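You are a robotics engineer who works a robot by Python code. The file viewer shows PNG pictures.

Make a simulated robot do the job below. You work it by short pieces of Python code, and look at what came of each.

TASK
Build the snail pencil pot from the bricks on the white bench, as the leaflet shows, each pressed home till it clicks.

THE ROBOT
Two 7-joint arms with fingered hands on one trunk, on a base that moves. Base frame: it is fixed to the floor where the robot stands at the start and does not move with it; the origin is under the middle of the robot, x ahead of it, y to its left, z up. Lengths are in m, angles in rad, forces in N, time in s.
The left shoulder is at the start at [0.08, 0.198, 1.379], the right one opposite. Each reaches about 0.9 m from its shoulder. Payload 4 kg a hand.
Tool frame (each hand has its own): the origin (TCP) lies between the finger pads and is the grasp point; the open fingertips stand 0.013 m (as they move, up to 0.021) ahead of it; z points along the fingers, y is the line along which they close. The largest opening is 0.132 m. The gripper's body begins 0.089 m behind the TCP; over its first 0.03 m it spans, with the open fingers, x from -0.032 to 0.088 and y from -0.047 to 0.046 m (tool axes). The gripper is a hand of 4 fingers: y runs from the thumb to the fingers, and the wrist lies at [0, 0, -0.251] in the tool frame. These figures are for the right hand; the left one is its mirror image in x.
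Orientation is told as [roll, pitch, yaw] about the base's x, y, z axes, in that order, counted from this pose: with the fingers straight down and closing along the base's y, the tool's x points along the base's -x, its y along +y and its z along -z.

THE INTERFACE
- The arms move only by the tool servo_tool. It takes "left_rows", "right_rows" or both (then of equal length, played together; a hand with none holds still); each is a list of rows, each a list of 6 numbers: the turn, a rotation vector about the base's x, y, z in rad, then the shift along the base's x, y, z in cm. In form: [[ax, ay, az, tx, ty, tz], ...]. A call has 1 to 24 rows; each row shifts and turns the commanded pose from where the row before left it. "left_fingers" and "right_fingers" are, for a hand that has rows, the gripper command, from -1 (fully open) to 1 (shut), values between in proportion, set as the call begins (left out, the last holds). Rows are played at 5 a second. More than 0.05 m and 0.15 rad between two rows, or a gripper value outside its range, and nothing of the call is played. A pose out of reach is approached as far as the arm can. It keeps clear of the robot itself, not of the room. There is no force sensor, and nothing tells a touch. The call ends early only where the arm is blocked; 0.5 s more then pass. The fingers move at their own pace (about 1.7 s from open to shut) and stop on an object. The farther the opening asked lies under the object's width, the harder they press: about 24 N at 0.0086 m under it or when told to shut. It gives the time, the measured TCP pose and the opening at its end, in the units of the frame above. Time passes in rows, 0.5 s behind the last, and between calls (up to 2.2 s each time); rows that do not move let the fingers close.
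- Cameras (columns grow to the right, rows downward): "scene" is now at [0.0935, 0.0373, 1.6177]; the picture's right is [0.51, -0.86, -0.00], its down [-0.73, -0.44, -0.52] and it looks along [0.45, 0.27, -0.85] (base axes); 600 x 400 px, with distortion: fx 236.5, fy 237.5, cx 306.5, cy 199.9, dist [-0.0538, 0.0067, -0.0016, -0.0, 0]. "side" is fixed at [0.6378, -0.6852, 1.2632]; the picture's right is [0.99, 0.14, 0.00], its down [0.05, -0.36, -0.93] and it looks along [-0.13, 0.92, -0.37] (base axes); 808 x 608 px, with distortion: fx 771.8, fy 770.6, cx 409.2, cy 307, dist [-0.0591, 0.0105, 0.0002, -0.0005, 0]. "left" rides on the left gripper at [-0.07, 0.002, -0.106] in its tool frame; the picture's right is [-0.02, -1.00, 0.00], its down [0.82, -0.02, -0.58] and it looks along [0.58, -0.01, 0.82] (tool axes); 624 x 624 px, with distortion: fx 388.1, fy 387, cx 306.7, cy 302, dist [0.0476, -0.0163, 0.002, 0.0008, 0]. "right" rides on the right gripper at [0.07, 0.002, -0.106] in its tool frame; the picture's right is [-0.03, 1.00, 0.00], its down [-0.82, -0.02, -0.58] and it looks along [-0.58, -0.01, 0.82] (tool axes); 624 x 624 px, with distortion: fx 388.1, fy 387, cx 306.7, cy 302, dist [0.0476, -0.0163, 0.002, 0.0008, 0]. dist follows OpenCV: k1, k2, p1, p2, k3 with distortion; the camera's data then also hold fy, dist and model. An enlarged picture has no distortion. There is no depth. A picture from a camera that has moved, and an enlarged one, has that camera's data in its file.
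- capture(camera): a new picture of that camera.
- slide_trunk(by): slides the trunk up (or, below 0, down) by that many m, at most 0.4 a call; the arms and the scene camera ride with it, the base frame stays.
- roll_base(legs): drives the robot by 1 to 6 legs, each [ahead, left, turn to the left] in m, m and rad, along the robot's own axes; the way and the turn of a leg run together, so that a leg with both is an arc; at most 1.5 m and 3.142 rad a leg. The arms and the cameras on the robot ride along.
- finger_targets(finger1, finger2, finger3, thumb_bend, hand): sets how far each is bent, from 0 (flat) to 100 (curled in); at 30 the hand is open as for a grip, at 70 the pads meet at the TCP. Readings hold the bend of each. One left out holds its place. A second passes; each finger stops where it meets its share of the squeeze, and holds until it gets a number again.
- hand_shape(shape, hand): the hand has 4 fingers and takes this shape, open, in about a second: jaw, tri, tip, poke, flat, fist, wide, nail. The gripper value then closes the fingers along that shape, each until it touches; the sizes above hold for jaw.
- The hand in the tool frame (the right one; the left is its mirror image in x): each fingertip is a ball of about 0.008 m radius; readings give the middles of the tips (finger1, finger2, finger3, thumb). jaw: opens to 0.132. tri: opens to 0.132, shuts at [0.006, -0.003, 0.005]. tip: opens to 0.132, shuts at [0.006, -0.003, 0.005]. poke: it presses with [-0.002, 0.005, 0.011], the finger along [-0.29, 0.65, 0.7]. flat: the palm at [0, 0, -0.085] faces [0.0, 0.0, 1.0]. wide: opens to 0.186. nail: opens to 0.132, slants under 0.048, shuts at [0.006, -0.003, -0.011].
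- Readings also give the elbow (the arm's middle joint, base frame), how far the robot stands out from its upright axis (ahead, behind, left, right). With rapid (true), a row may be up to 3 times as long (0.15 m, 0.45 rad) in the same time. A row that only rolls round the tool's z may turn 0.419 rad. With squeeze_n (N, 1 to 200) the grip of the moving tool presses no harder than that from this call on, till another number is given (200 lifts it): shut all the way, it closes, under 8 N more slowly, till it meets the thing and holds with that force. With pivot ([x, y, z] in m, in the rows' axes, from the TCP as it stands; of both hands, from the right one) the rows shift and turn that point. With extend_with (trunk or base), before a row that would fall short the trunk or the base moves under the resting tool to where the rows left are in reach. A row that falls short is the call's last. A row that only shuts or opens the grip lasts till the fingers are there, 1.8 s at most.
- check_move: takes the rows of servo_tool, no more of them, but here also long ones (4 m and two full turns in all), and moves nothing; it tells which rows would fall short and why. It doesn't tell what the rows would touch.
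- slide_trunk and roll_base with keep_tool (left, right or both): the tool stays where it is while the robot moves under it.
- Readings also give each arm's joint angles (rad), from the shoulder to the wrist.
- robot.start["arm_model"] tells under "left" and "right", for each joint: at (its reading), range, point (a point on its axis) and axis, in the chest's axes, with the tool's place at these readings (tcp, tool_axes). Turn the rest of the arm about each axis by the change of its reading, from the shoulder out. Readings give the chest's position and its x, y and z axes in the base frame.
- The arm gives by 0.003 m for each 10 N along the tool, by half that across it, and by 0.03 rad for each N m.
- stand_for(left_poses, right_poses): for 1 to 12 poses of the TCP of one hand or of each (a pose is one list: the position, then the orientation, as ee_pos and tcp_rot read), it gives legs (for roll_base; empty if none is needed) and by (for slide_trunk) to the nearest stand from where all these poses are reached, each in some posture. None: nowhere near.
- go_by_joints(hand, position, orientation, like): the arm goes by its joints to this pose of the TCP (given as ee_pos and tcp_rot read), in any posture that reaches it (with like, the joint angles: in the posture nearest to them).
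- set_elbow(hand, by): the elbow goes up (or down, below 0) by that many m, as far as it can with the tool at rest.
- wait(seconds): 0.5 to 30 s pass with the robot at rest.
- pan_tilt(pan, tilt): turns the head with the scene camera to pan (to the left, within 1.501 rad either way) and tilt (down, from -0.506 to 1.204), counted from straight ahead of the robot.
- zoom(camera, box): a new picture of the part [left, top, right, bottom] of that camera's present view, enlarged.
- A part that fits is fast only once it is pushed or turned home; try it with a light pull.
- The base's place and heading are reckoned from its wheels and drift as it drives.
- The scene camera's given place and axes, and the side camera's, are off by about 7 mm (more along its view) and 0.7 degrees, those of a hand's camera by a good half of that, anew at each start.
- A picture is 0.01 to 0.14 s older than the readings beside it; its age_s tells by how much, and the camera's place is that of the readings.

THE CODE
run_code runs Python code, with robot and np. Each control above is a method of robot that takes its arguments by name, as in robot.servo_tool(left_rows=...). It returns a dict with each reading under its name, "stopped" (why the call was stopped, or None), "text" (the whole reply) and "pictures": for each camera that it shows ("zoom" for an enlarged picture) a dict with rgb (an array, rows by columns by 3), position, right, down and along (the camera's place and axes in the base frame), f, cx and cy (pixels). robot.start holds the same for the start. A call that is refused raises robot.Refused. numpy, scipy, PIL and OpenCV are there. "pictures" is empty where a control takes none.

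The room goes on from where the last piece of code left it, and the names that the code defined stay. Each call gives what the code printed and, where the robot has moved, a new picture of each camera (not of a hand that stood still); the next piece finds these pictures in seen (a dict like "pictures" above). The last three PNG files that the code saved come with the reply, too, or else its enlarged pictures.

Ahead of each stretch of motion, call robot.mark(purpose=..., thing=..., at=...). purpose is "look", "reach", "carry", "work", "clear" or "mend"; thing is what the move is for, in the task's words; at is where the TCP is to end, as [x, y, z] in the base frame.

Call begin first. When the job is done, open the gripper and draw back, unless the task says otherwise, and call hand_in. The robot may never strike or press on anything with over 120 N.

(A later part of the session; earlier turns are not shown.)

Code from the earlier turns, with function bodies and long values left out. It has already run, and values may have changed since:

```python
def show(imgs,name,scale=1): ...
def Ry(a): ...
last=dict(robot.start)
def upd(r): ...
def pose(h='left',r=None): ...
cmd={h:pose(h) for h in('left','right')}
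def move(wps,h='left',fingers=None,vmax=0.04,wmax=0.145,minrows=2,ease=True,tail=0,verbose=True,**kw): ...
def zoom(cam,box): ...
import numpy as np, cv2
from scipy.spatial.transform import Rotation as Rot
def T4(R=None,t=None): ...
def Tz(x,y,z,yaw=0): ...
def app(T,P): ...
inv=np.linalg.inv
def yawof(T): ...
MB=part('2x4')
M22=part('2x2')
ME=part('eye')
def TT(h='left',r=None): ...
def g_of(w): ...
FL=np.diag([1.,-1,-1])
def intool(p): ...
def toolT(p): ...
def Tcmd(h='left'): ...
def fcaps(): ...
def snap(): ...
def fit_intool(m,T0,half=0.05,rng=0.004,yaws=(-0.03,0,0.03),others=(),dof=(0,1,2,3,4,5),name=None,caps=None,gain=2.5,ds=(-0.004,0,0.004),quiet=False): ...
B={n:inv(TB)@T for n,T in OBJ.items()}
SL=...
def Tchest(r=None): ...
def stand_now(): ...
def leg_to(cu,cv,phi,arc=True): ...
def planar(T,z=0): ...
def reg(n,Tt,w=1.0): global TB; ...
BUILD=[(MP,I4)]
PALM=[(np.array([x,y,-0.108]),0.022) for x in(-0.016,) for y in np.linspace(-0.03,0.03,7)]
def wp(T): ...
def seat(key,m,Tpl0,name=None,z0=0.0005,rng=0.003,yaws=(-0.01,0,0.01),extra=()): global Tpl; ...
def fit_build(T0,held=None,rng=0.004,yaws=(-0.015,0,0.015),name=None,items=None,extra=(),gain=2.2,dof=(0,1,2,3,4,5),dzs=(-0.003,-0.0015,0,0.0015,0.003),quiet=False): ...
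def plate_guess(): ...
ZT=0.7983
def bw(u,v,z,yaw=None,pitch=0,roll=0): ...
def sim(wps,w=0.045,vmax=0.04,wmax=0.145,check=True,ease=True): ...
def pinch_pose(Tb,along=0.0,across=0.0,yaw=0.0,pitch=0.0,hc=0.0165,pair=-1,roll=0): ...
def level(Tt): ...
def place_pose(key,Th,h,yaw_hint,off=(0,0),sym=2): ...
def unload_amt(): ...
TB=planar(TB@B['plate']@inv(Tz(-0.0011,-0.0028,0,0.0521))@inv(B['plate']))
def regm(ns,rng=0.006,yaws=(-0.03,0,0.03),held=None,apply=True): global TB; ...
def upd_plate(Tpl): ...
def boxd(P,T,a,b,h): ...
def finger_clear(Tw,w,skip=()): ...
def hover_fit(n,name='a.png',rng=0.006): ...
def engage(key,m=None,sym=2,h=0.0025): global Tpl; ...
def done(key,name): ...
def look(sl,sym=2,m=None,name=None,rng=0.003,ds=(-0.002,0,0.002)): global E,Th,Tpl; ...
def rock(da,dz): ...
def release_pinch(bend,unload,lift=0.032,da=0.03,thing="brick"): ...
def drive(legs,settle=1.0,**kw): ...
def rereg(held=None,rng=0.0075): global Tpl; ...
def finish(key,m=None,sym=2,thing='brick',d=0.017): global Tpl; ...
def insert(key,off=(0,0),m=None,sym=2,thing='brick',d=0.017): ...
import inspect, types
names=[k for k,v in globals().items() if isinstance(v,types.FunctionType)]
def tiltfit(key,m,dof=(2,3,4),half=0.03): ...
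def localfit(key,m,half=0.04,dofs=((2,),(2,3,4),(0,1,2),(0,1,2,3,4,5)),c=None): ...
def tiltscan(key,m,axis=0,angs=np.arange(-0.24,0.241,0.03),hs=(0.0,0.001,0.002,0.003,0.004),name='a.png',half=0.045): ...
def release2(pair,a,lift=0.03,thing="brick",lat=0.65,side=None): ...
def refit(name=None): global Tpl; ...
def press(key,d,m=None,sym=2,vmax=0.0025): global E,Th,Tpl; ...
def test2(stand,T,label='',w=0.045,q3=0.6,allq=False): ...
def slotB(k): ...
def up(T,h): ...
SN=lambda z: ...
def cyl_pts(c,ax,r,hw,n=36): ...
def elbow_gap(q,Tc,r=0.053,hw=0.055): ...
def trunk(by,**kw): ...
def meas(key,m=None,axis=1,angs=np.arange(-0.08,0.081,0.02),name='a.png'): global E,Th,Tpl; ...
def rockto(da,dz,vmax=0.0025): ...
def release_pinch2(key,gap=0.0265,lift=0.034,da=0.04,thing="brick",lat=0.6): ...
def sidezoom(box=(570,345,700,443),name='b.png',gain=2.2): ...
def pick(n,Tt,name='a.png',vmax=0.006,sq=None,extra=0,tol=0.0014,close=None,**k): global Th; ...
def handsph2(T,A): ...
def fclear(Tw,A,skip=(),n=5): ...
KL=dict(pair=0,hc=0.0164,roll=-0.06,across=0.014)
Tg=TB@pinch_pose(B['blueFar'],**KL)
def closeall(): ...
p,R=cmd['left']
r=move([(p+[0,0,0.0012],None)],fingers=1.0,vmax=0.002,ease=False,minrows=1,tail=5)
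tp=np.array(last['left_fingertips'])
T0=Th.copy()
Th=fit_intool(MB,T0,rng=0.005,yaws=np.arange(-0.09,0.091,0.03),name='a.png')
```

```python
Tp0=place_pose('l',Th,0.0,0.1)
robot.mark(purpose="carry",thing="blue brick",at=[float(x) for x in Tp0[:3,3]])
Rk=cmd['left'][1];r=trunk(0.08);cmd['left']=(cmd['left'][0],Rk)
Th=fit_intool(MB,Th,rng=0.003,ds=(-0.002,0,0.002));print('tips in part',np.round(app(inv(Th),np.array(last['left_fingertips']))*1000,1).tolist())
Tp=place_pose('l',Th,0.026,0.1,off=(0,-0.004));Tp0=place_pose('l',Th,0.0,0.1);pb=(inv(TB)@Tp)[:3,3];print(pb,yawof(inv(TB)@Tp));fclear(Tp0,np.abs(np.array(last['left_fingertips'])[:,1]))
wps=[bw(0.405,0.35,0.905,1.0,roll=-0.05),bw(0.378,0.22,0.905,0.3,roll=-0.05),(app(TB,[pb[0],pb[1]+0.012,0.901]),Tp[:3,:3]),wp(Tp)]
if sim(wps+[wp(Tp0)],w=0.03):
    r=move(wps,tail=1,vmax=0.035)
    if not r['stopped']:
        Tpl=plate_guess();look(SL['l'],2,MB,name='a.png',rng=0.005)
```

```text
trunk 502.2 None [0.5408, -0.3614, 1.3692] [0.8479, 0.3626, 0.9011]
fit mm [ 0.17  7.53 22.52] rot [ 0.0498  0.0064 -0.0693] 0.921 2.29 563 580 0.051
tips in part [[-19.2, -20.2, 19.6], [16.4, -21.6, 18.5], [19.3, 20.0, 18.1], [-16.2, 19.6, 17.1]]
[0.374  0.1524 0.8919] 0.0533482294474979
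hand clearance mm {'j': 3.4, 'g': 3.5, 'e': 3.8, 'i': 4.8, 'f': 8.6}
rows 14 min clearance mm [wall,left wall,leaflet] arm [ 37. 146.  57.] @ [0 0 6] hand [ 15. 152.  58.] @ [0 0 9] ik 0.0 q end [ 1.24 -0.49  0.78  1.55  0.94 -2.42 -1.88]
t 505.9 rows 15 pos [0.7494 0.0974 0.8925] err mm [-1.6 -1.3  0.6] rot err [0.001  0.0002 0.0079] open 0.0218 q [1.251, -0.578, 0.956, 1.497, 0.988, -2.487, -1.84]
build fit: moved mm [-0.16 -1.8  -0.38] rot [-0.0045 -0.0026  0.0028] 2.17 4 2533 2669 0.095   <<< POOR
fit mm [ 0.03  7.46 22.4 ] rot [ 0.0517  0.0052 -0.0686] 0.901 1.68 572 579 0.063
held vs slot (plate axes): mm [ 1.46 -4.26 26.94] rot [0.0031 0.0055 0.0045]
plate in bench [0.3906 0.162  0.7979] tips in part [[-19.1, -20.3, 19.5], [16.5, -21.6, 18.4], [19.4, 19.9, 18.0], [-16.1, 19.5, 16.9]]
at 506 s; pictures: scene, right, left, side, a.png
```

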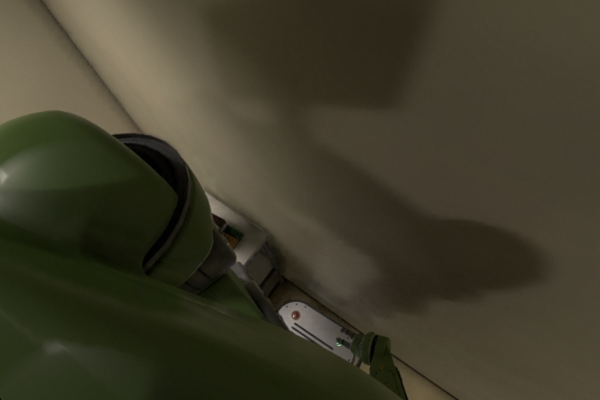

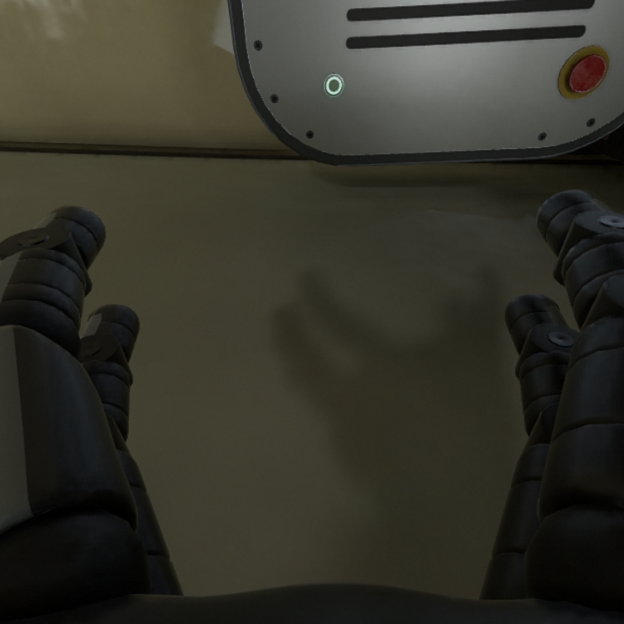

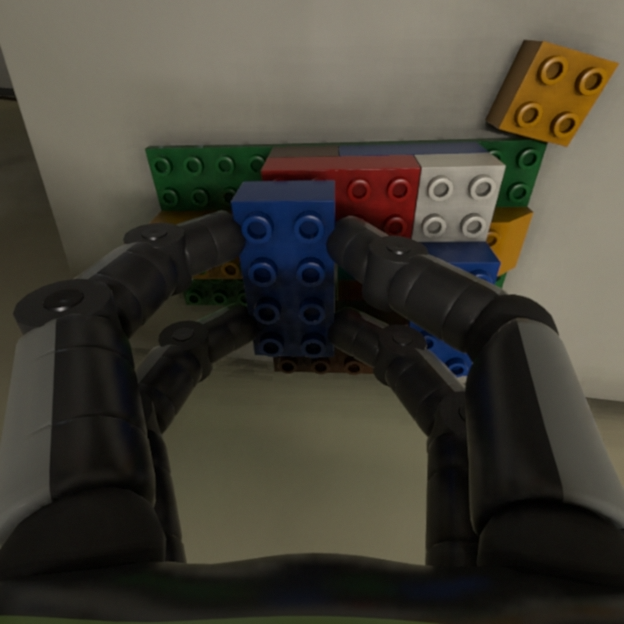

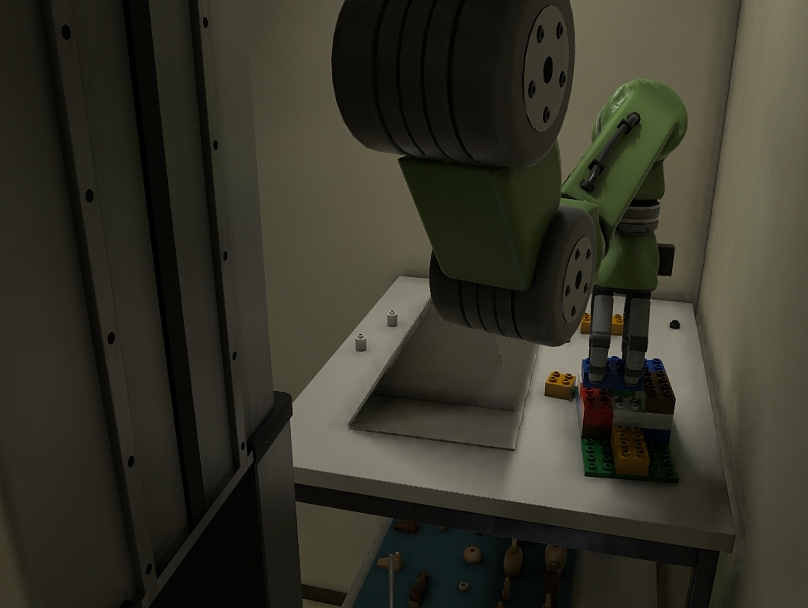

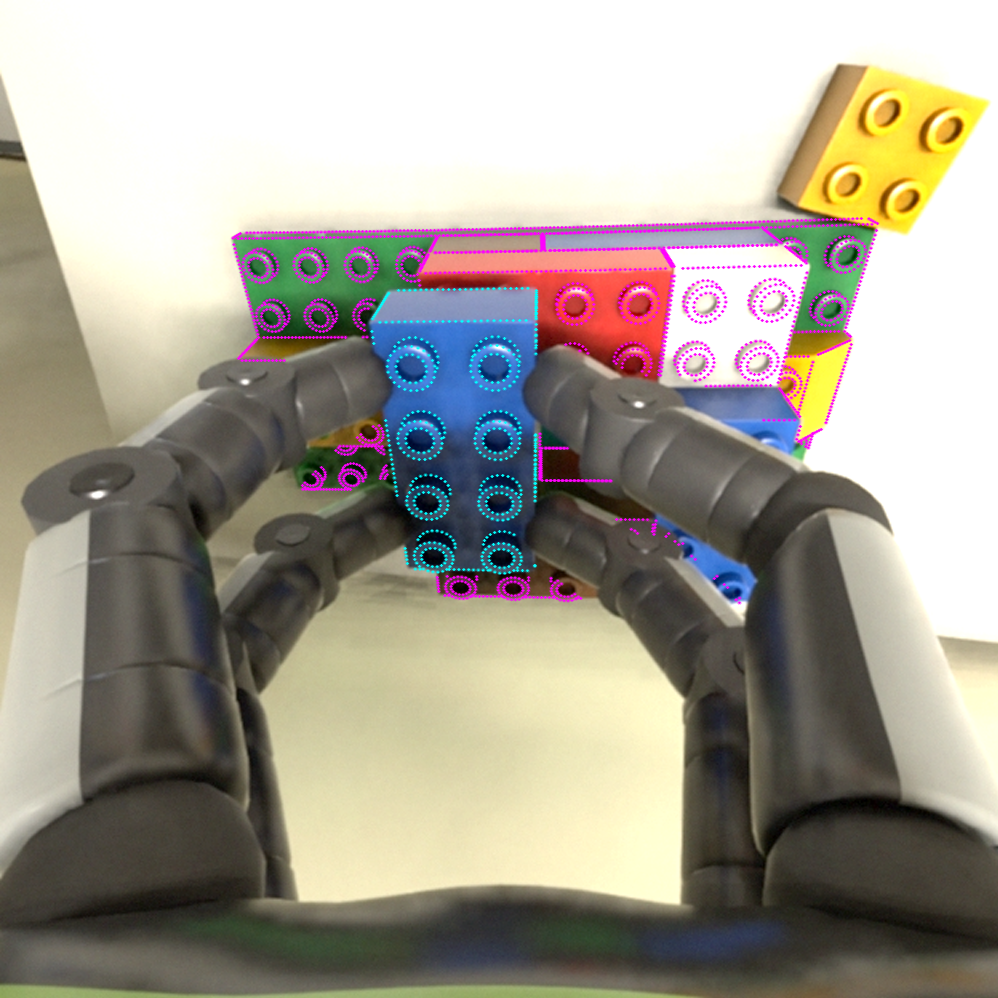

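```python
LAT=(0,0)
res=insert('l',off=(0,-0.0012),m=MB,thing="blue brick",d=0.017)
print(res)
if res is not None: seat('l',MB,Tpl)
sidezoom((565,345,695,443))
```

```text
plate at [0.3906 0.162 ] -1.4452 z 0.7979
t 507.6 rows 7 pos [0.7533 0.0994 0.8704] err mm [-0.8 -0.7 -1. ] rot err [ 0.0063 -0.0018  0.0106] open 0.0218 q [1.246, -0.536, 0.876, 1.492, 0.923, -2.4, -1.899]
build fit: moved mm [ 0.74  0.42 -0.21] rot [-0.0034 -0.0041 -0.0029] 1.72 5 2362 2485 0.083 
fit mm [ 0.1   7.35 22.39] rot [ 0.0514  0.008  -0.0696] 0.939 1.77 587 590 0.068
held vs slot (plate axes): mm [-0.58 -1.68  6.59] rot [0.0074 0.0059 0.0057]
plate in bench [0.392  0.1625 0.7962] tips in part [[-19.1, -20.4, 19.5], [16.4, -21.7, 18.4], [19.7, 21.4, 16.6], [-16.1, 19.4, 17.0]]
t 508.9 rows 6 pos [0.7553 0.0991 0.8701] err mm [-0.5 -0.4  2.8] rot err [ 0.0063 -0.0018  0.0106] open 0.0219 q [1.237, -0.531, 0.867, 1.489, 0.913, -2.388, -1.901]
build fit: moved mm [ 0.08  0.06 -0.03] rot [0.0008 0.0003 0.0029] 1.68 5 2425 2521 0.082 
fit mm [ 0.04  7.29 22.28] rot [ 0.0523  0.0057 -0.0694] 0.922 1.87 580 590 0.063
held vs slot (plate axes): mm [-0.24 -0.09  3.67] rot [0.0044 0.0067 0.0026]
plate in bench [0.3923 0.1627 0.7989] tips in part [[-19.1, -20.4, 19.4], [16.5, -21.8, 18.3], [19.8, 21.4, 16.5], [-16.1, 19.4, 16.8]]
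plate at [0.3923 0.1627] -1.4426 z 0.7989
t 510.6 rows 8 pos [0.7558 0.0995 0.8649] err mm [ 0.   0.  14.6] rot err [0.0044 0.0003 0.0086] open 0.0237 q [1.239, -0.506, 0.843, 1.47, 0.895, -2.365, -1.918]
build fit: moved mm [0.8  0.37 0.75] rot [-0.0053 -0.0032 -0.0007] 1.85 5 2416 2574 0.082 
l fit [-0.19  0.06  0.19] [0.0016 0.0008 0.0001] 0.97 550 562 0.057
corner heights [0.19 0.14 0.24 0.19]
held vs slot (plate axes): mm [-0.06 -0.19  0.19] rot [-0.0008  0.0016  0.0001]
tips in slot [[-19.8, -20.1, 18.2], [17.0, -20.6, 17.5], [19.2, 20.0, 17.2], [-16.7, 20.4, 16.8]]
0.00019053378846824176
build fit: moved mm [-0.01  0.01 -0.  ] rot [0.0001 0.0001 0.0001] 1.92 5 2380 2526 0.08 
l height mm -0.06 (res 0.062 ) free fit [-0.24  0.09  0.25] [ 0.0018  0.0018 -0.0001] 526 531 0.065
at 511 s; pictures: scene, left, side, a.png, b.png
```

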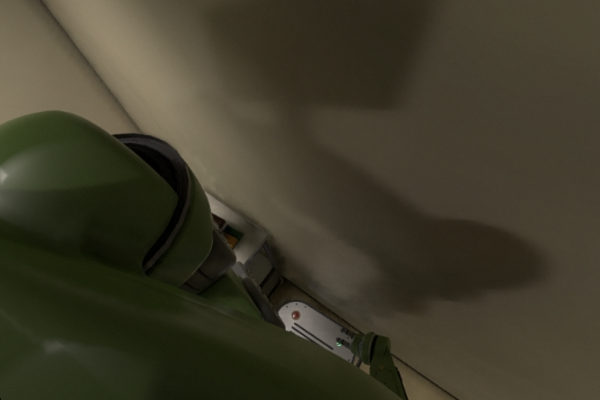

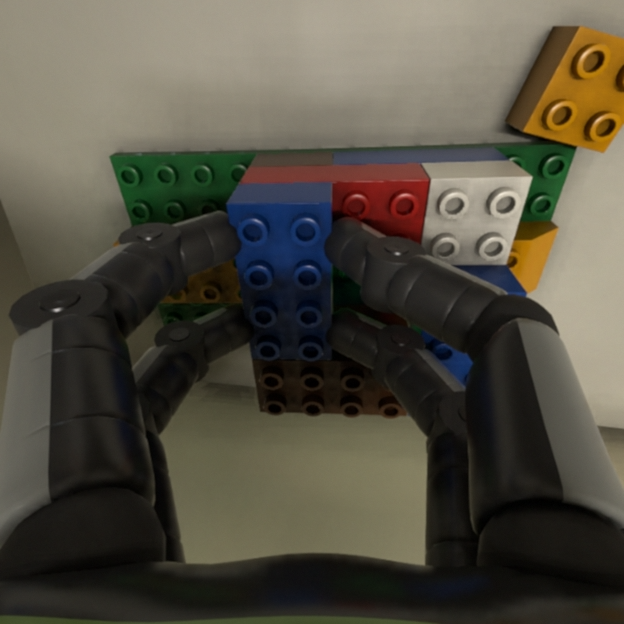

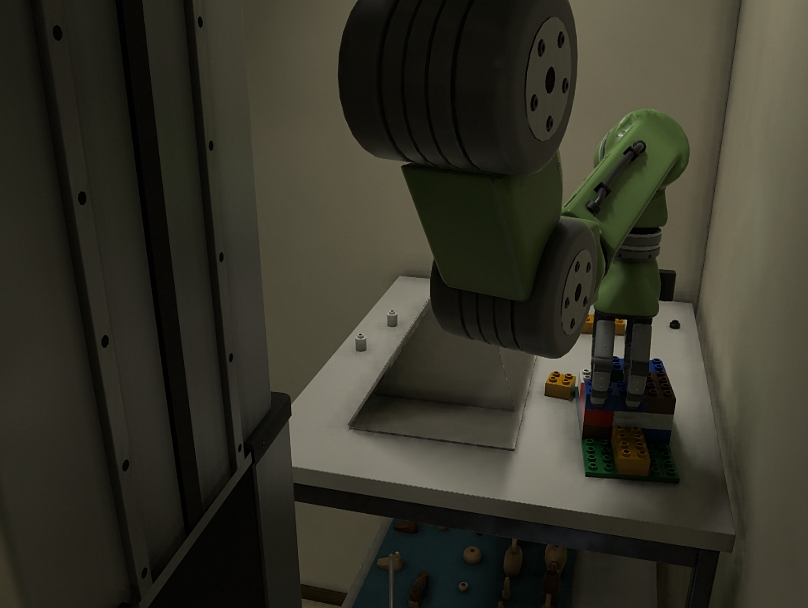

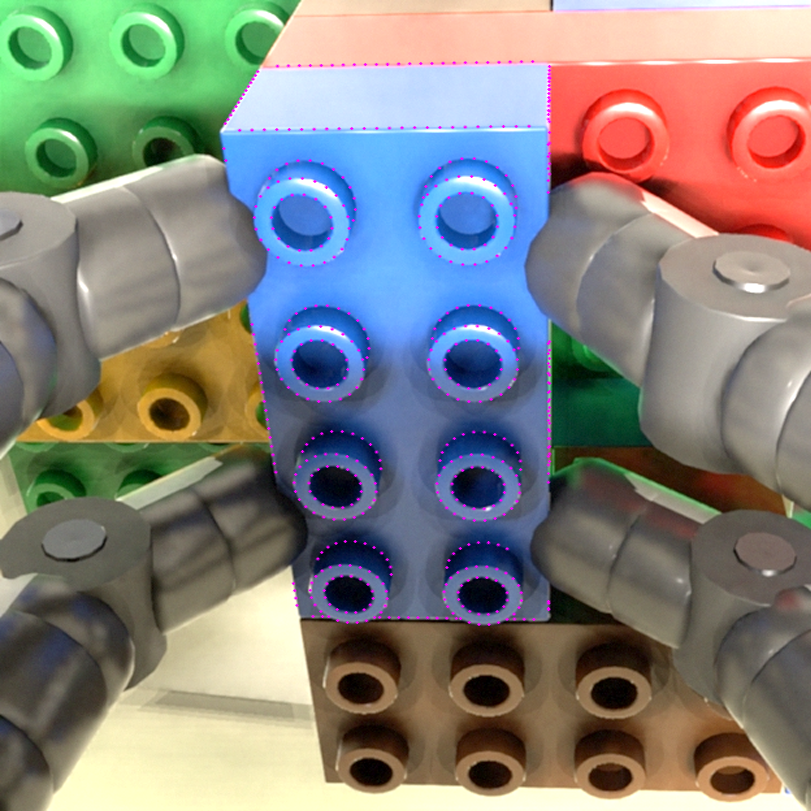

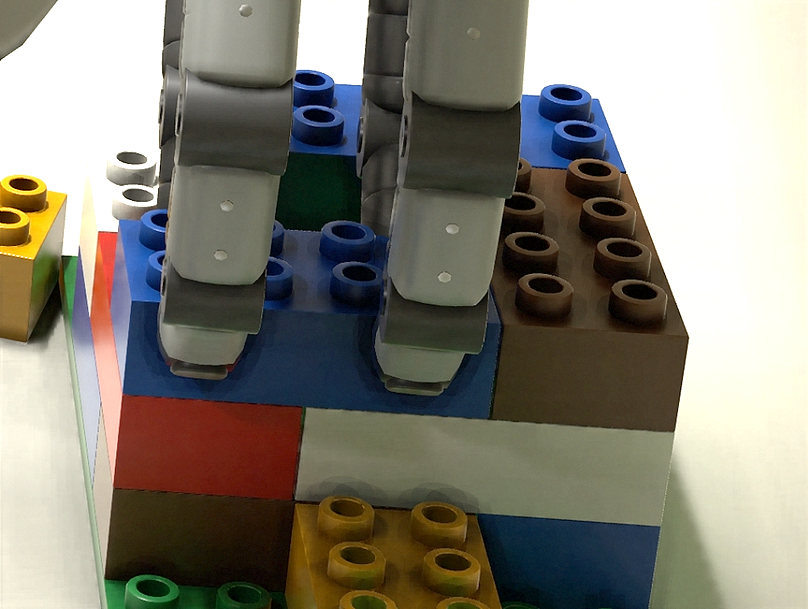

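```python
FN=('finger1','finger2','finger3','thumb_bend')
bend_of=lambda a: float(60.5-(a-0.025)/0.00165)
def release3(key,idx=(0,1,2,3),gap=0.027,lift=0.034,da=0.0,thing="brick",lat=0.6,ax=1,side=(0,0,0)):
    T=Tcmd();e=(TT()[:3,3]+toolT(seen['left'])[:3,3])/2-T[:3,3];d=np.r_[e[:2]*lat,max(0,e[2]-0.0007)]
    robot.mark(purpose="clear",thing=thing,at=[float(x) for x in T[:3,3]+d+[0,0,lift]+np.array(side)])
    tips=np.array(last['left_fingertips']);ts=app(inv(Tpl@SL[key]),tips)
    tg={FN[i]:bend_of(abs(tips[i,1])+gap-abs(ts[i,ax])) for i in idx}
    c=np.array([-0.018,0,0.005]);Rr=Ry(da);T1=T@T4(Rr,c-Rr@c);T1[:3,3]+=d
    move([wp(T1)],vmax=0.004,wmax=0.012,ease=False,verbose=False)
    r=upd(robot.finger_targets(hand='left',**tg));print(r['time'],tg,r['left_fingertips'])
    p,R=cmd['left'];move([(p+[0,0,lift]+np.array(side),None)],vmax=0.008)
release3('l',gap=0.0275,thing="blue brick");done('l','blueFar');B.pop('blueFar',None)
refit();seat('l',MB,Tpl)
Ty=fit_intool(M22,inv(TT())@TB@B['yel22'],rng=0.005,yaws=np.arange(-0.09,0.091,0.03),dof=(0,1,5),ds=(0,),others=[(m_,Tpl@L) for m_,L in BUILD],caps=fcaps()+PALM,name='a.png',half=0.035)
T_=planar(inv(TB)@TT()@Ty,ZT);print(T_[:2,3],yawof(T_),B['yel22'][:2,3]);B['yel22']=T_
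```

```text
513.0 {'finger1': 52.45398498677734, 'finger2': 53.99655328814007, 'finger3': 63.95631451744874, 'thumb_bend': 65.43395712541773} [[-0.018, 0.0372, 0.0048], [0.0177, 0.0343, 0.0053], [0.0187, -0.0159, 0.0046], [-0.0185, -0.0155, 0.0052]]
t 514.5 rows 6 pos [0.7549 0.1008 0.8998] err mm [-0.8  1.1  2.4] rot err [0.0028 0.0045 0.0066] open 0.0387 q [1.237, -0.567, 0.977, 1.48, 1.009, -2.522, -1.799]
build fit: moved mm [0.21 0.03 1.52] rot [-0.0043 -0.0033 -0.0029] 2.44 4 4466 4641 0.09   <<< POOR
plate at [0.3923 0.1625] -1.4454 z 0.7998
build fit: moved mm [ 0.04 -0.01  0.  ] rot [-0.0002  0.0002 -0.0001] 1.89 4 3185 3311 0.088 
l height mm -0.03 (res 0.07 ) free fit [-0.25  0.21  0.42] [0.0047 0.0016 0.0022] 658 665 0.063
fit mm [-56.04 -95.58  97.38] rot [0.052  0.0056 0.2085] 0.945 3.41 340 360 0.133
[0.3153 0.2421] -0.151011559047318 [0.3167 0.2404]
at 515 s; pictures: scene, left, side, a.png
```

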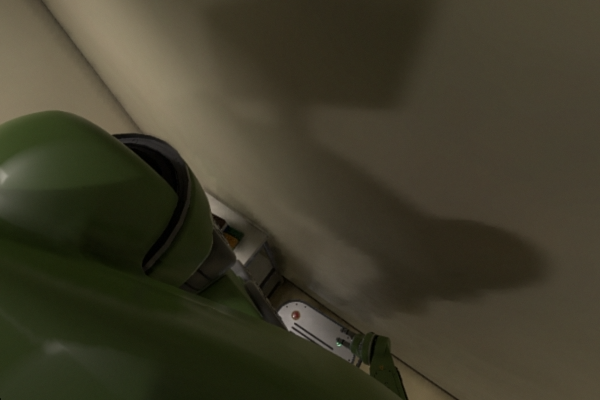

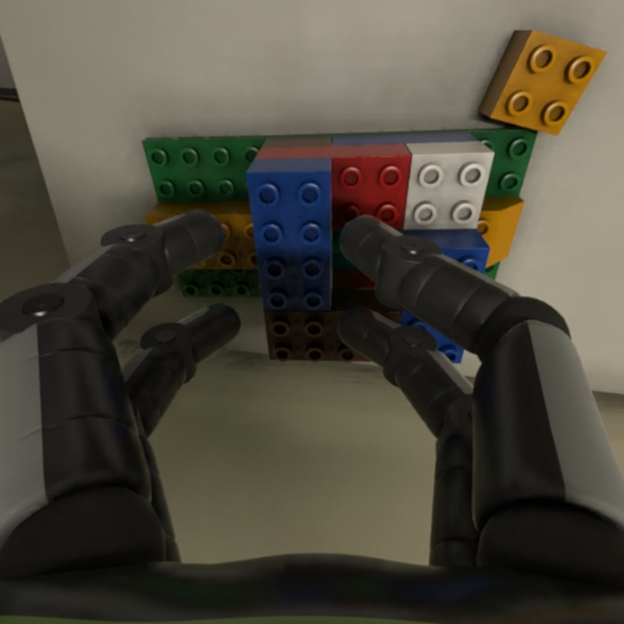

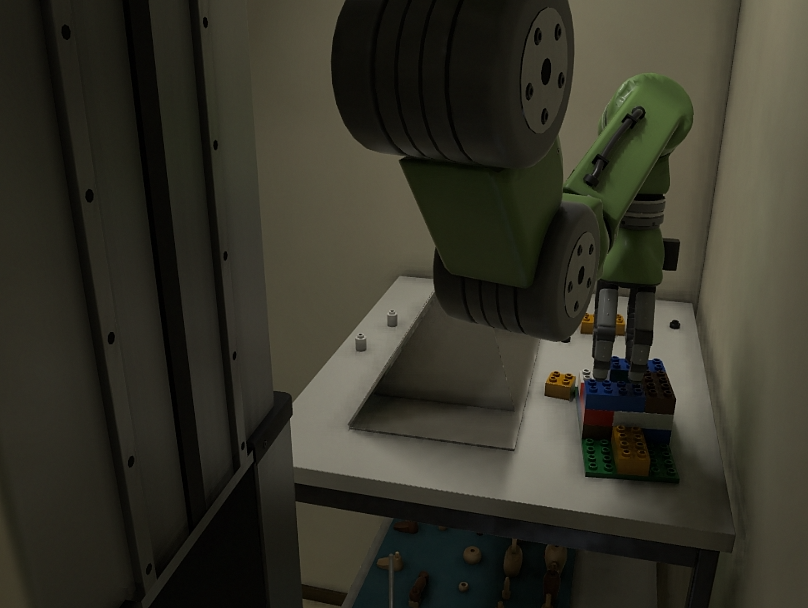

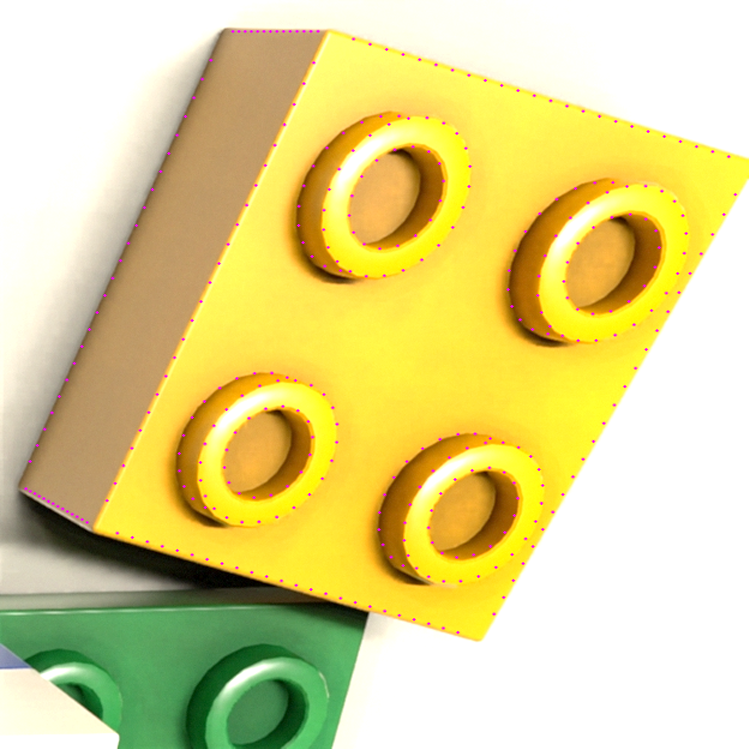

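```python
st=stand_now();print(st)
KK=dict(along=0.011,yaw=np.pi-0.12,pitch=0.55,roll=-0.12,hc=0.0155)
Tb=pinch_pose(B['brownFarL'],**KK);print(Tb[:3,3],'wrist',app(Tb,[0,0,-0.251]))
tips=np.array([[-0.018,0.0237,0.005],[0.018,0.005,0.005],[0.018,-0.005,0.005],[-0.018,-0.0237,0.005]]);print(np.round(app(inv(B['brownFarL'])@Tb,tips)*1000,1))
fclear(TB@Tb,(0.031,)*4,skip=('brownFarL',))
for cv,z in((-0.262,1.20),(-0.262,1.17),(-0.28,1.15)):test2((0.219,cv,st[2],z),Tb,f'pick {cv} {z}',q3=0.25,w=0.046)
Thx=inv(Tb)@B['brownFarL'];Tp0=inv(TB)@place_pose('k',Thx,0,1.69);print(Tp0[:3,3],'wrist',app(Tp0,[0,0,-0.251]));print(np.round(app(inv(B['plate'])@Tp0,tips)/0.016+[6,3,0],2))
fclear(TB@Tp0,(0.021,0.005,0.005,0.021))
for cv,z in((-0.42,1.37),(-0.45,1.37),(-0.45,1.33)):
    for q3 in(0.6,1.0):test2((0.217,cv,st[2],z),up(Tp0,0.03),f'place {cv} {z}',q3=q3,w=0.03)
```

```text
[ 0.2229 -0.3359  0.0539]
[0.2439 0.5533 0.8274] wrist [0.3759 0.5321 1.0398]
[[ 13.8  23.4  18.3]
 [-19.1   6.4  34.8]
 [-20.3  -3.5  33.6]
 [  8.2 -23.4  12.7]]
hand clearance mm {'bench': 3.0, 'lwall': 8.9, 'yelA': 48.0, 'leaflet': 51.8, 'black1': 90.1}
pick -0.262 1.2 r=0.60 D=0.621 err=0 q [ 1.37  0.85  0.25  0.57  0.11 -2.02  0.84] arm [79. 37.  8.] hand [115.   8.  51.]
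pick -0.262 1.17 r=0.60 D=0.614 err=0 q [ 1.37  0.86  0.25  0.66  0.17 -2.14  0.86] arm [79. 37.  5.] hand [115.   8.  51.]
pick -0.28 1.15 r=0.62 D=0.627 err=0 q [ 1.37  0.98  0.25  0.47  0.13 -2.06  0.84] arm [79. 37.  8.] hand [115.   8.  51.]
[0.3563 0.192  0.8729] wrist [0.3314 0.0607 1.0853]
[[ 4.86  2.46  3.99]
 [ 2.8   1.4   5.02]
 [ 2.73  0.78  4.94]
 [ 4.51 -0.46  3.64]]
hand clearance mm {'g': 1.0, 'l': 3.8, 'h': 4.2, 'i': 4.7, 'j': 9.4}
place -0.42 1.37 r=0.28 D=0.381 err=0 q [ 1.35 -0.47  0.6   1.75  0.47 -1.56 -0.91] arm [124. 508.  63.] hand [ 95. 403.  63.]
place -0.42 1.37 r=0.28 D=0.381 err=0 q [ 1.35 -0.7   1.    1.46  0.42 -1.43 -0.96] arm [124. 508.  63.] hand [ 95. 403.  63.]
place -0.45 1.37 r=0.31 D=0.404 err=0 q [ 1.37 -0.38  0.6   1.65  0.48 -1.57 -0.92] arm [124. 508.  63.] hand [ 95. 403.  63.]
place -0.45 1.37 r=0.31 D=0.404 err=0 q [ 1.37 -0.59  1.    1.36  0.43 -1.43 -0.98] arm [124. 508.  63.] hand [ 95. 403.  63.]
place -0.45 1.33 r=0.31 D=0.380 err=0 q [ 1.37 -0.34  0.6   1.75  0.56 -1.74 -0.84] arm [124. 508.  63.] hand [ 95. 403.  63.]
place -0.45 1.33 r=0.31 D=0.380 err=0 q [ 1.37 -0.57  1.    1.47  0.5  -1.6  -0.91] arm [124. 508.  63.] hand [ 95. 403.  63.]
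at 515 s; pictures: none, as the robot has not moved
```

```python
Tg=TB@pinch_pose(B['brownFarL'],**KK)
robot.mark(purpose="reach",thing="brown brick",at=[float(x) for x in Tg[:3,3]])
test2((0.226,-0.263,0,1.2),inv(TB)@Tg,'pick',q3=0.25,w=0.044)
leg=leg_to(0.2255,-0.264,0.0);print(leg)
r=drive([leg])
Tpl=fit_build(plate_guess(),rng=0.0075,yaws=np.arange(-0.03,0.031,0.01),dzs=(-0.0015,0,0.0015),name='a.png')
```

```text
pick         r=0.60 D=0.623 err=0 q [ 1.45  0.87  0.25  0.54  0.09 -1.98  0.8 ] arm [79. 37. 22.] hand [115.   8.  51.]
[0.004550193093385163, 0.07185180061885388, -0.05388517101139399]
t 519.2 stopped in leg 1: the robot was blocked (the scanner: something stands in the base's way); the commanded pose is now the measured one stand [ 0.2291 -0.2858  0.0179] hand [0.397  0.2007 0.899 ] [1.237, -0.569, 0.979, 1.48, 1.011, -2.524, -1.798]
build fit: moved mm [ 0.45 -1.24  0.51] rot [-0.0058 -0.0012  0.0034] 3.1 4 5570 5813 0.078
at 519 s; pictures: scene, right, left, side, a.png
```

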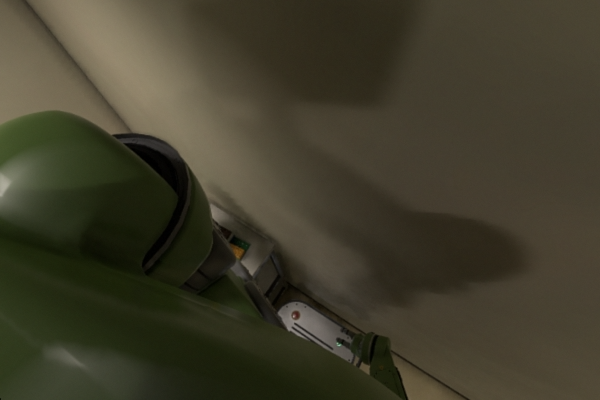

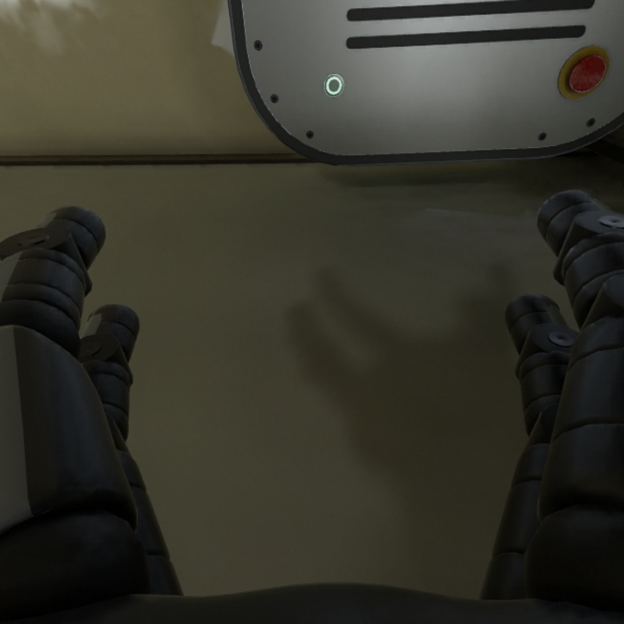

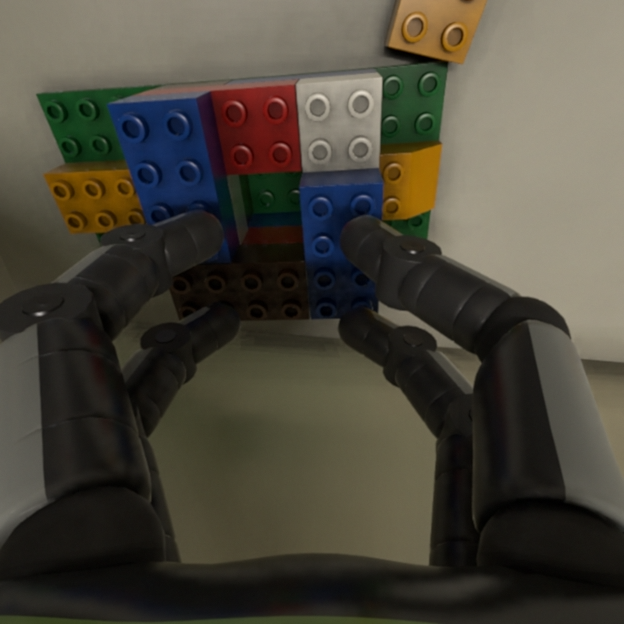

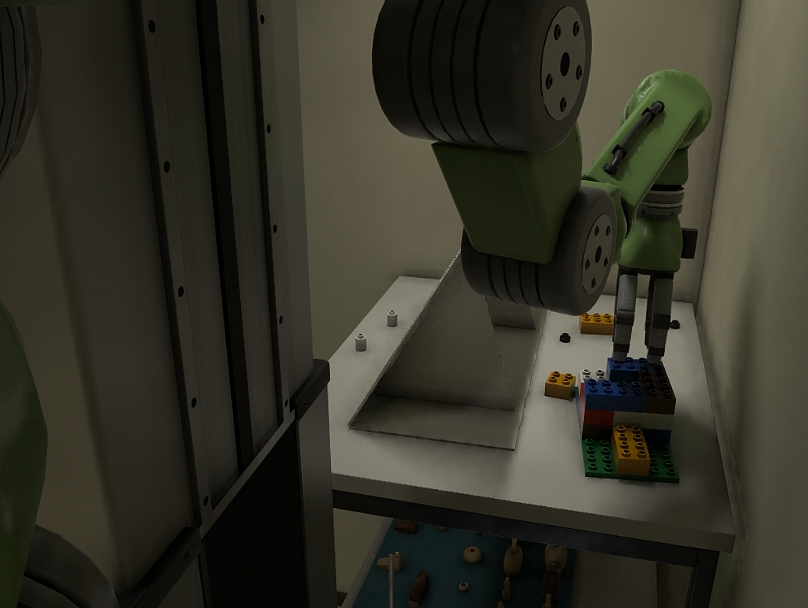

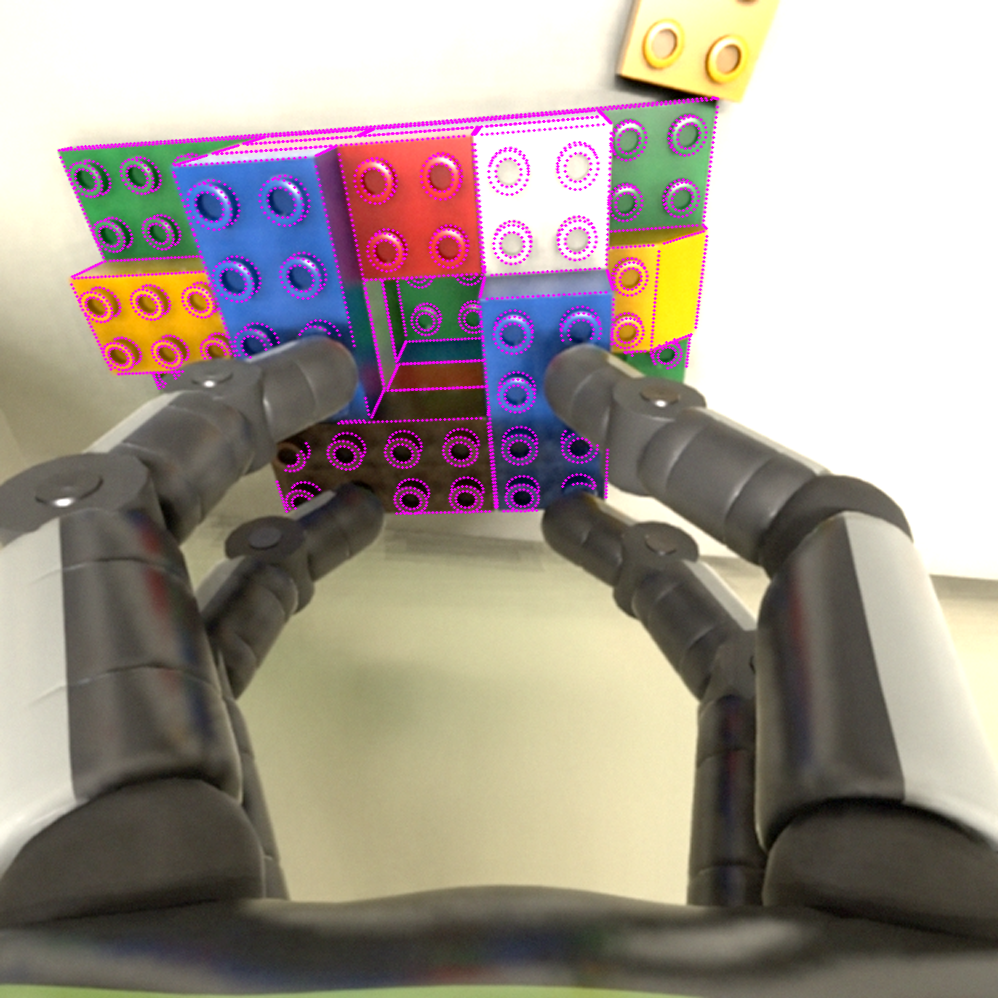

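```python
reg('plate',Tpl);print(stand_now())
KK=dict(along=0.0098,yaw=np.pi-0.17,pitch=0.55,roll=-0.14,hc=0.0152)
Tb=pinch_pose(B['brownFarL'],**KK);Tg=TB@Tb;print(Tb[:3,3],'wrist',app(Tb,[0,0,-0.251]))
print(np.round(app(inv(B['brownFarL'])@Tb,tips)*1000,1));fclear(Tg,(0.0305,)*4,skip=('brownFarL',))
for z in(1.19,1.17,1.15):test2(SN(z),Tb,f'pick {z}',q3=0.25,w=0.045)
DZ=Tchest()[2,3]-1.17;print(DZ)
mid=bw(0.325,0.47,0.88+DZ,3.05,pitch=0.38,roll=-0.12)
wps=[bw(0.385,0.28,0.96,1.0,roll=-0.06),bw(0.355,0.38,1.03,2.1,pitch=0.1,roll=-0.08),mid]
print(sim(wps,w=0.045));test2(SN(1.17),inv(TB)@T4(mid[1],mid[0]-[0,0,DZ]),'mid low',q3=0.5)
```

```text
re-register by plate [ 0.4 -1.2] 0.0034
[ 0.2287 -0.2846  0.0145]
[0.2427 0.5535 0.827 ] wrist [0.3734 0.5215 1.0389]
[[ 13.8  23.1  18.5]
 [-20.1   7.5  34.5]
 [-21.7  -2.3  33.1]
 [  5.8 -23.1  11.9]]
hand clearance mm {'bench': 2.1, 'lwall': 11.5, 'yelA': 49.1, 'leaflet': 50.4, 'black1': 88.4}
pick 1.19    r=0.61 D=0.630 err=0 q [ 1.44  0.94  0.25  0.42  0.03 -1.86  0.73] arm [81. 47. 27.] hand [117.  10.  49.]
pick 1.17    r=0.61 D=0.626 err=0 q [ 1.44  0.94  0.25  0.5   0.07 -1.95  0.73] arm [81. 47. 24.] hand [117.  10.  49.]
pick 1.15    r=0.61 D=0.622 err=0 q [ 1.44  0.94  0.25  0.56  0.11 -2.02  0.74] arm [81. 47. 25.] hand [117.  10.  49.]
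0.2007000000000001
rows 26 min clearance mm [wall,left wall,leaflet] arm [ 40. 135.  65.] @ [25 25  4] hand [47. 95. 58.] @ [24 25 15] ik 0.0 q end [ 1.34  0.36  1.16  0.4   0.44 -2.32  0.87]
True
mid low      r=0.53 D=0.535 err=0 q [ 1.35  0.57  0.5   1.07  0.73 -2.73  1.1 ] arm [ 40. 135.  57.] hand [47. 95. 52.]
at 519 s; pictures: scene, side
```

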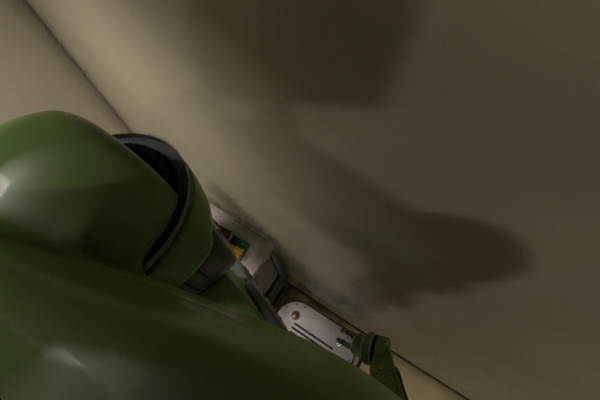

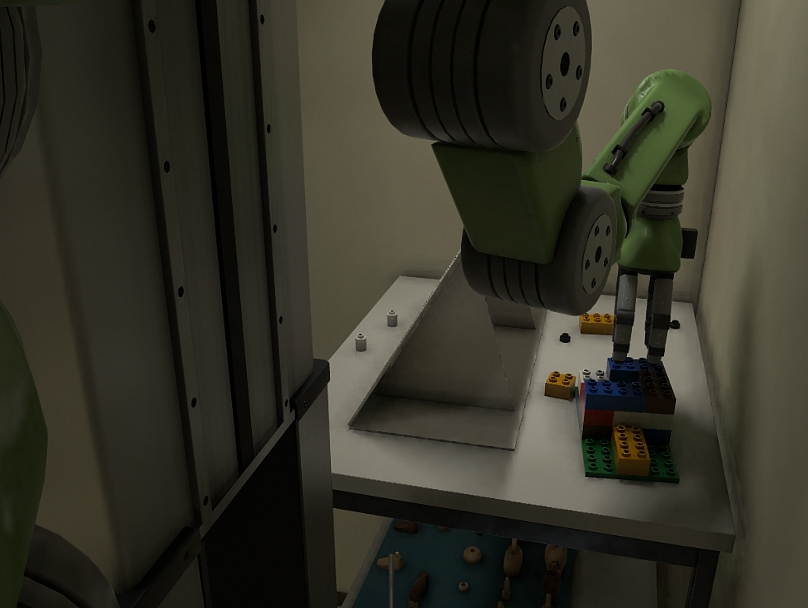

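```python
r=move(wps,fingers=g_of(0.045),tail=0,vmax=0.04)
if not r['stopped']:
    DZ=pose()[0][2]-0.88;Rk=cmd['left'][1];r=trunk(-DZ);cmd['left']=(cmd['left'][0],Rk);print(last['left_joint angles'],last['right_ee_pos'])
    Th=hover_fit('brownFarL')
```

```text
t 525.7 rows 26 pos [0.7425 0.4183 1.0807] err mm [ 0.9 -1.1 -0. ] rot err [-0.0018  0.0012 -0.0039] open 0.0451 q [1.342, 0.349, 1.216, 0.347, 0.435, -2.297, 0.862]
trunk 528.7 None [0.5483, -0.3099, 1.1728] [0.7423, 0.4196, 0.8809]
[1.342, 0.346, 1.182, 0.398, 0.443, -2.314, 0.867] [0.687, -0.4783, 0.4164]
fit mm [ 46.36  65.54 117.66] rot [-0.5323 -0.2337  2.8633] 0.95 2.76 245 248 0.064
brownFarL vs map mm [ 0.9  0.7 -1. ] -0.005
at 529 s; pictures: scene, right, left, side, a.png
```

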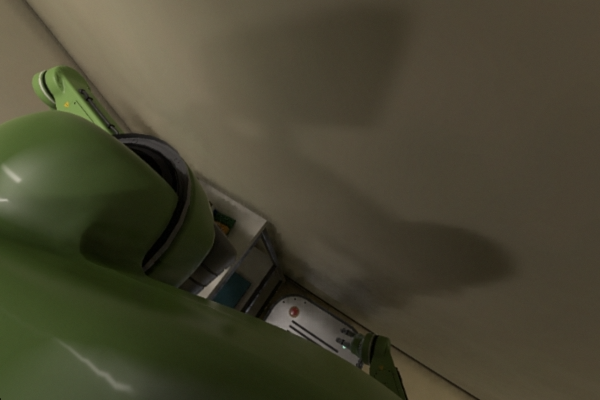

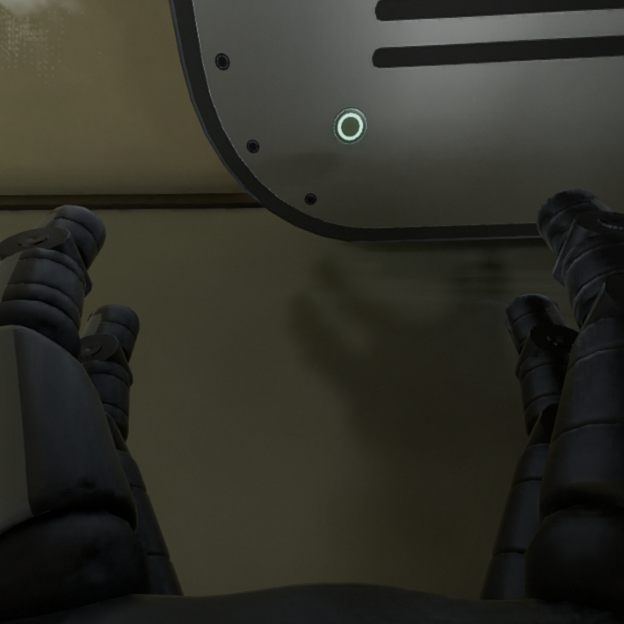

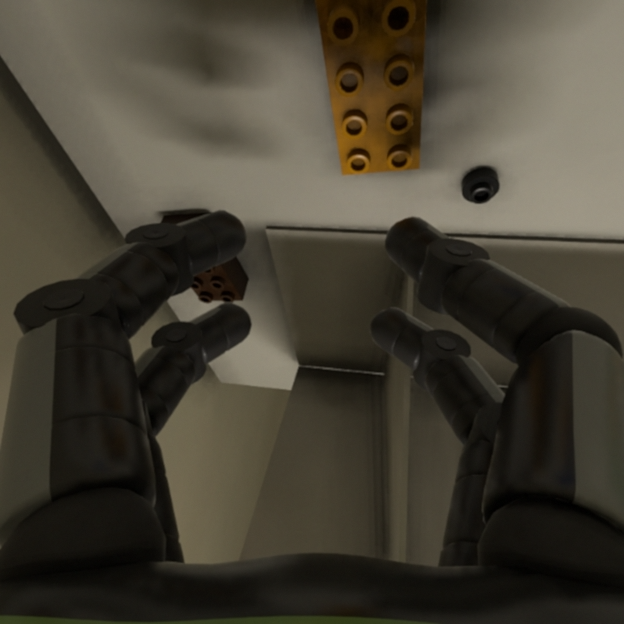

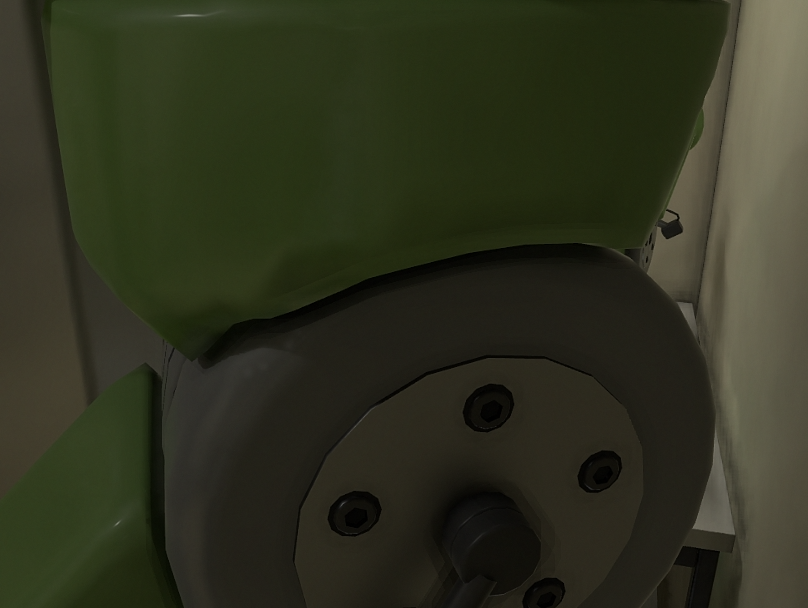

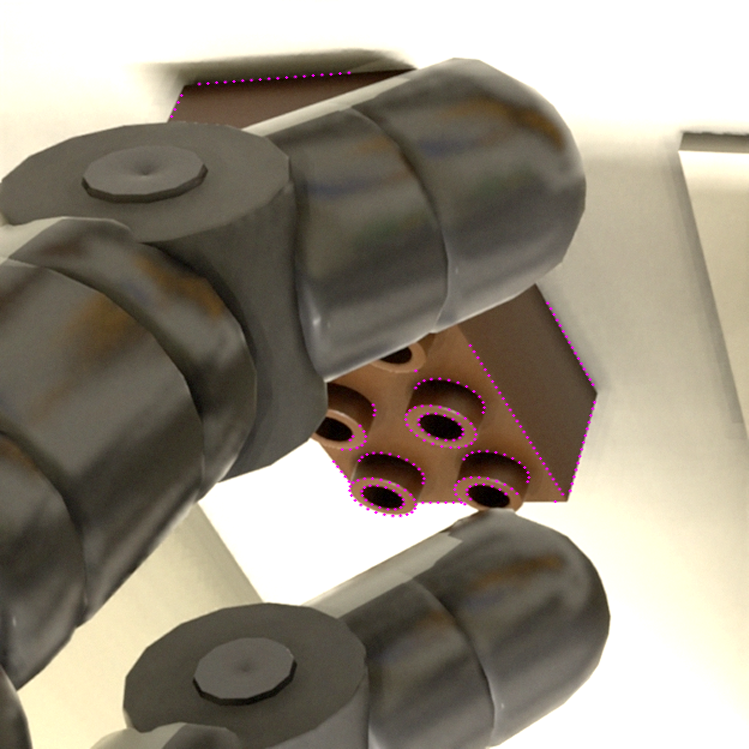

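```python
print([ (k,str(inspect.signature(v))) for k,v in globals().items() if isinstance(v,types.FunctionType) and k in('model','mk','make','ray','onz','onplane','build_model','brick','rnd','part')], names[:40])
z=intool(zoom('left',(0,30,200,230)));Tc_=inv(TB)@TT()
im=cv2.GaussianBlur(z['rgb'].astype(np.float32).mean(2),(0,0),1.5);show(np.clip(255*(z['rgb']/255.*3)**0.8,0,255).astype(np.uint8),'b.png')
for row in(150,300,450):
    g=np.diff(im[row,:400]);c=int(np.argmax(g[5:]))+5
    d=np.array(z['along'])+np.array(z['right'])*(c-z['cx'])/z['f']+np.array(z['down'])*(row-z['cy'])/z['f'];o=app(Tc_,z['position']);d=Tc_[:3,:3]@d
    print(row,c,o+d*(ZT-o[2])/d[2])
Te=fit_intool(ME,inv(TT())@TB@B['black1'],half=0.016,rng=0.004,yaws=(0,),dof=(0,1),ds=(0,),gain=4.0);print((inv(TB)@TT()@Te)[:3,3],B['black1'][:3,3])
Thv=up(Tg,0.036);wps=[bw(0.275,0.53,0.872,3.11,pitch=0.5,roll=-0.14),wp(Thv)];print(sim(wps+[wp(Tg)],w=0.045,vmax=0.025))
```

```text
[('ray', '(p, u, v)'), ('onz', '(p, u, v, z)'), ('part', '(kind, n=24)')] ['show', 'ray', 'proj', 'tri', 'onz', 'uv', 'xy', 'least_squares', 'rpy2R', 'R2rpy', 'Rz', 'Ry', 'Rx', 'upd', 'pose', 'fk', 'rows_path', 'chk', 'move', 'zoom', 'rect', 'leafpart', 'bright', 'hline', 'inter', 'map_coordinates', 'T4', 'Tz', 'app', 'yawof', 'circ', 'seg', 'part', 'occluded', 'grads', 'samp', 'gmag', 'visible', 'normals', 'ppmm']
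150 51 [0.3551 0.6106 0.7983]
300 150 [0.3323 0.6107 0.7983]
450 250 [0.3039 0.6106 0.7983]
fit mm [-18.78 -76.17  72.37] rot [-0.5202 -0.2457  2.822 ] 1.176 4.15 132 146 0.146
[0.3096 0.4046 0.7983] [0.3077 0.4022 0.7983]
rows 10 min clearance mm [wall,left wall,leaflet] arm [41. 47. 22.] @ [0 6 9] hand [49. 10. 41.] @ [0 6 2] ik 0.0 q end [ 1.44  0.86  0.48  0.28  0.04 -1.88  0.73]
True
at 529 s; pictures: scene, side, b.png
```

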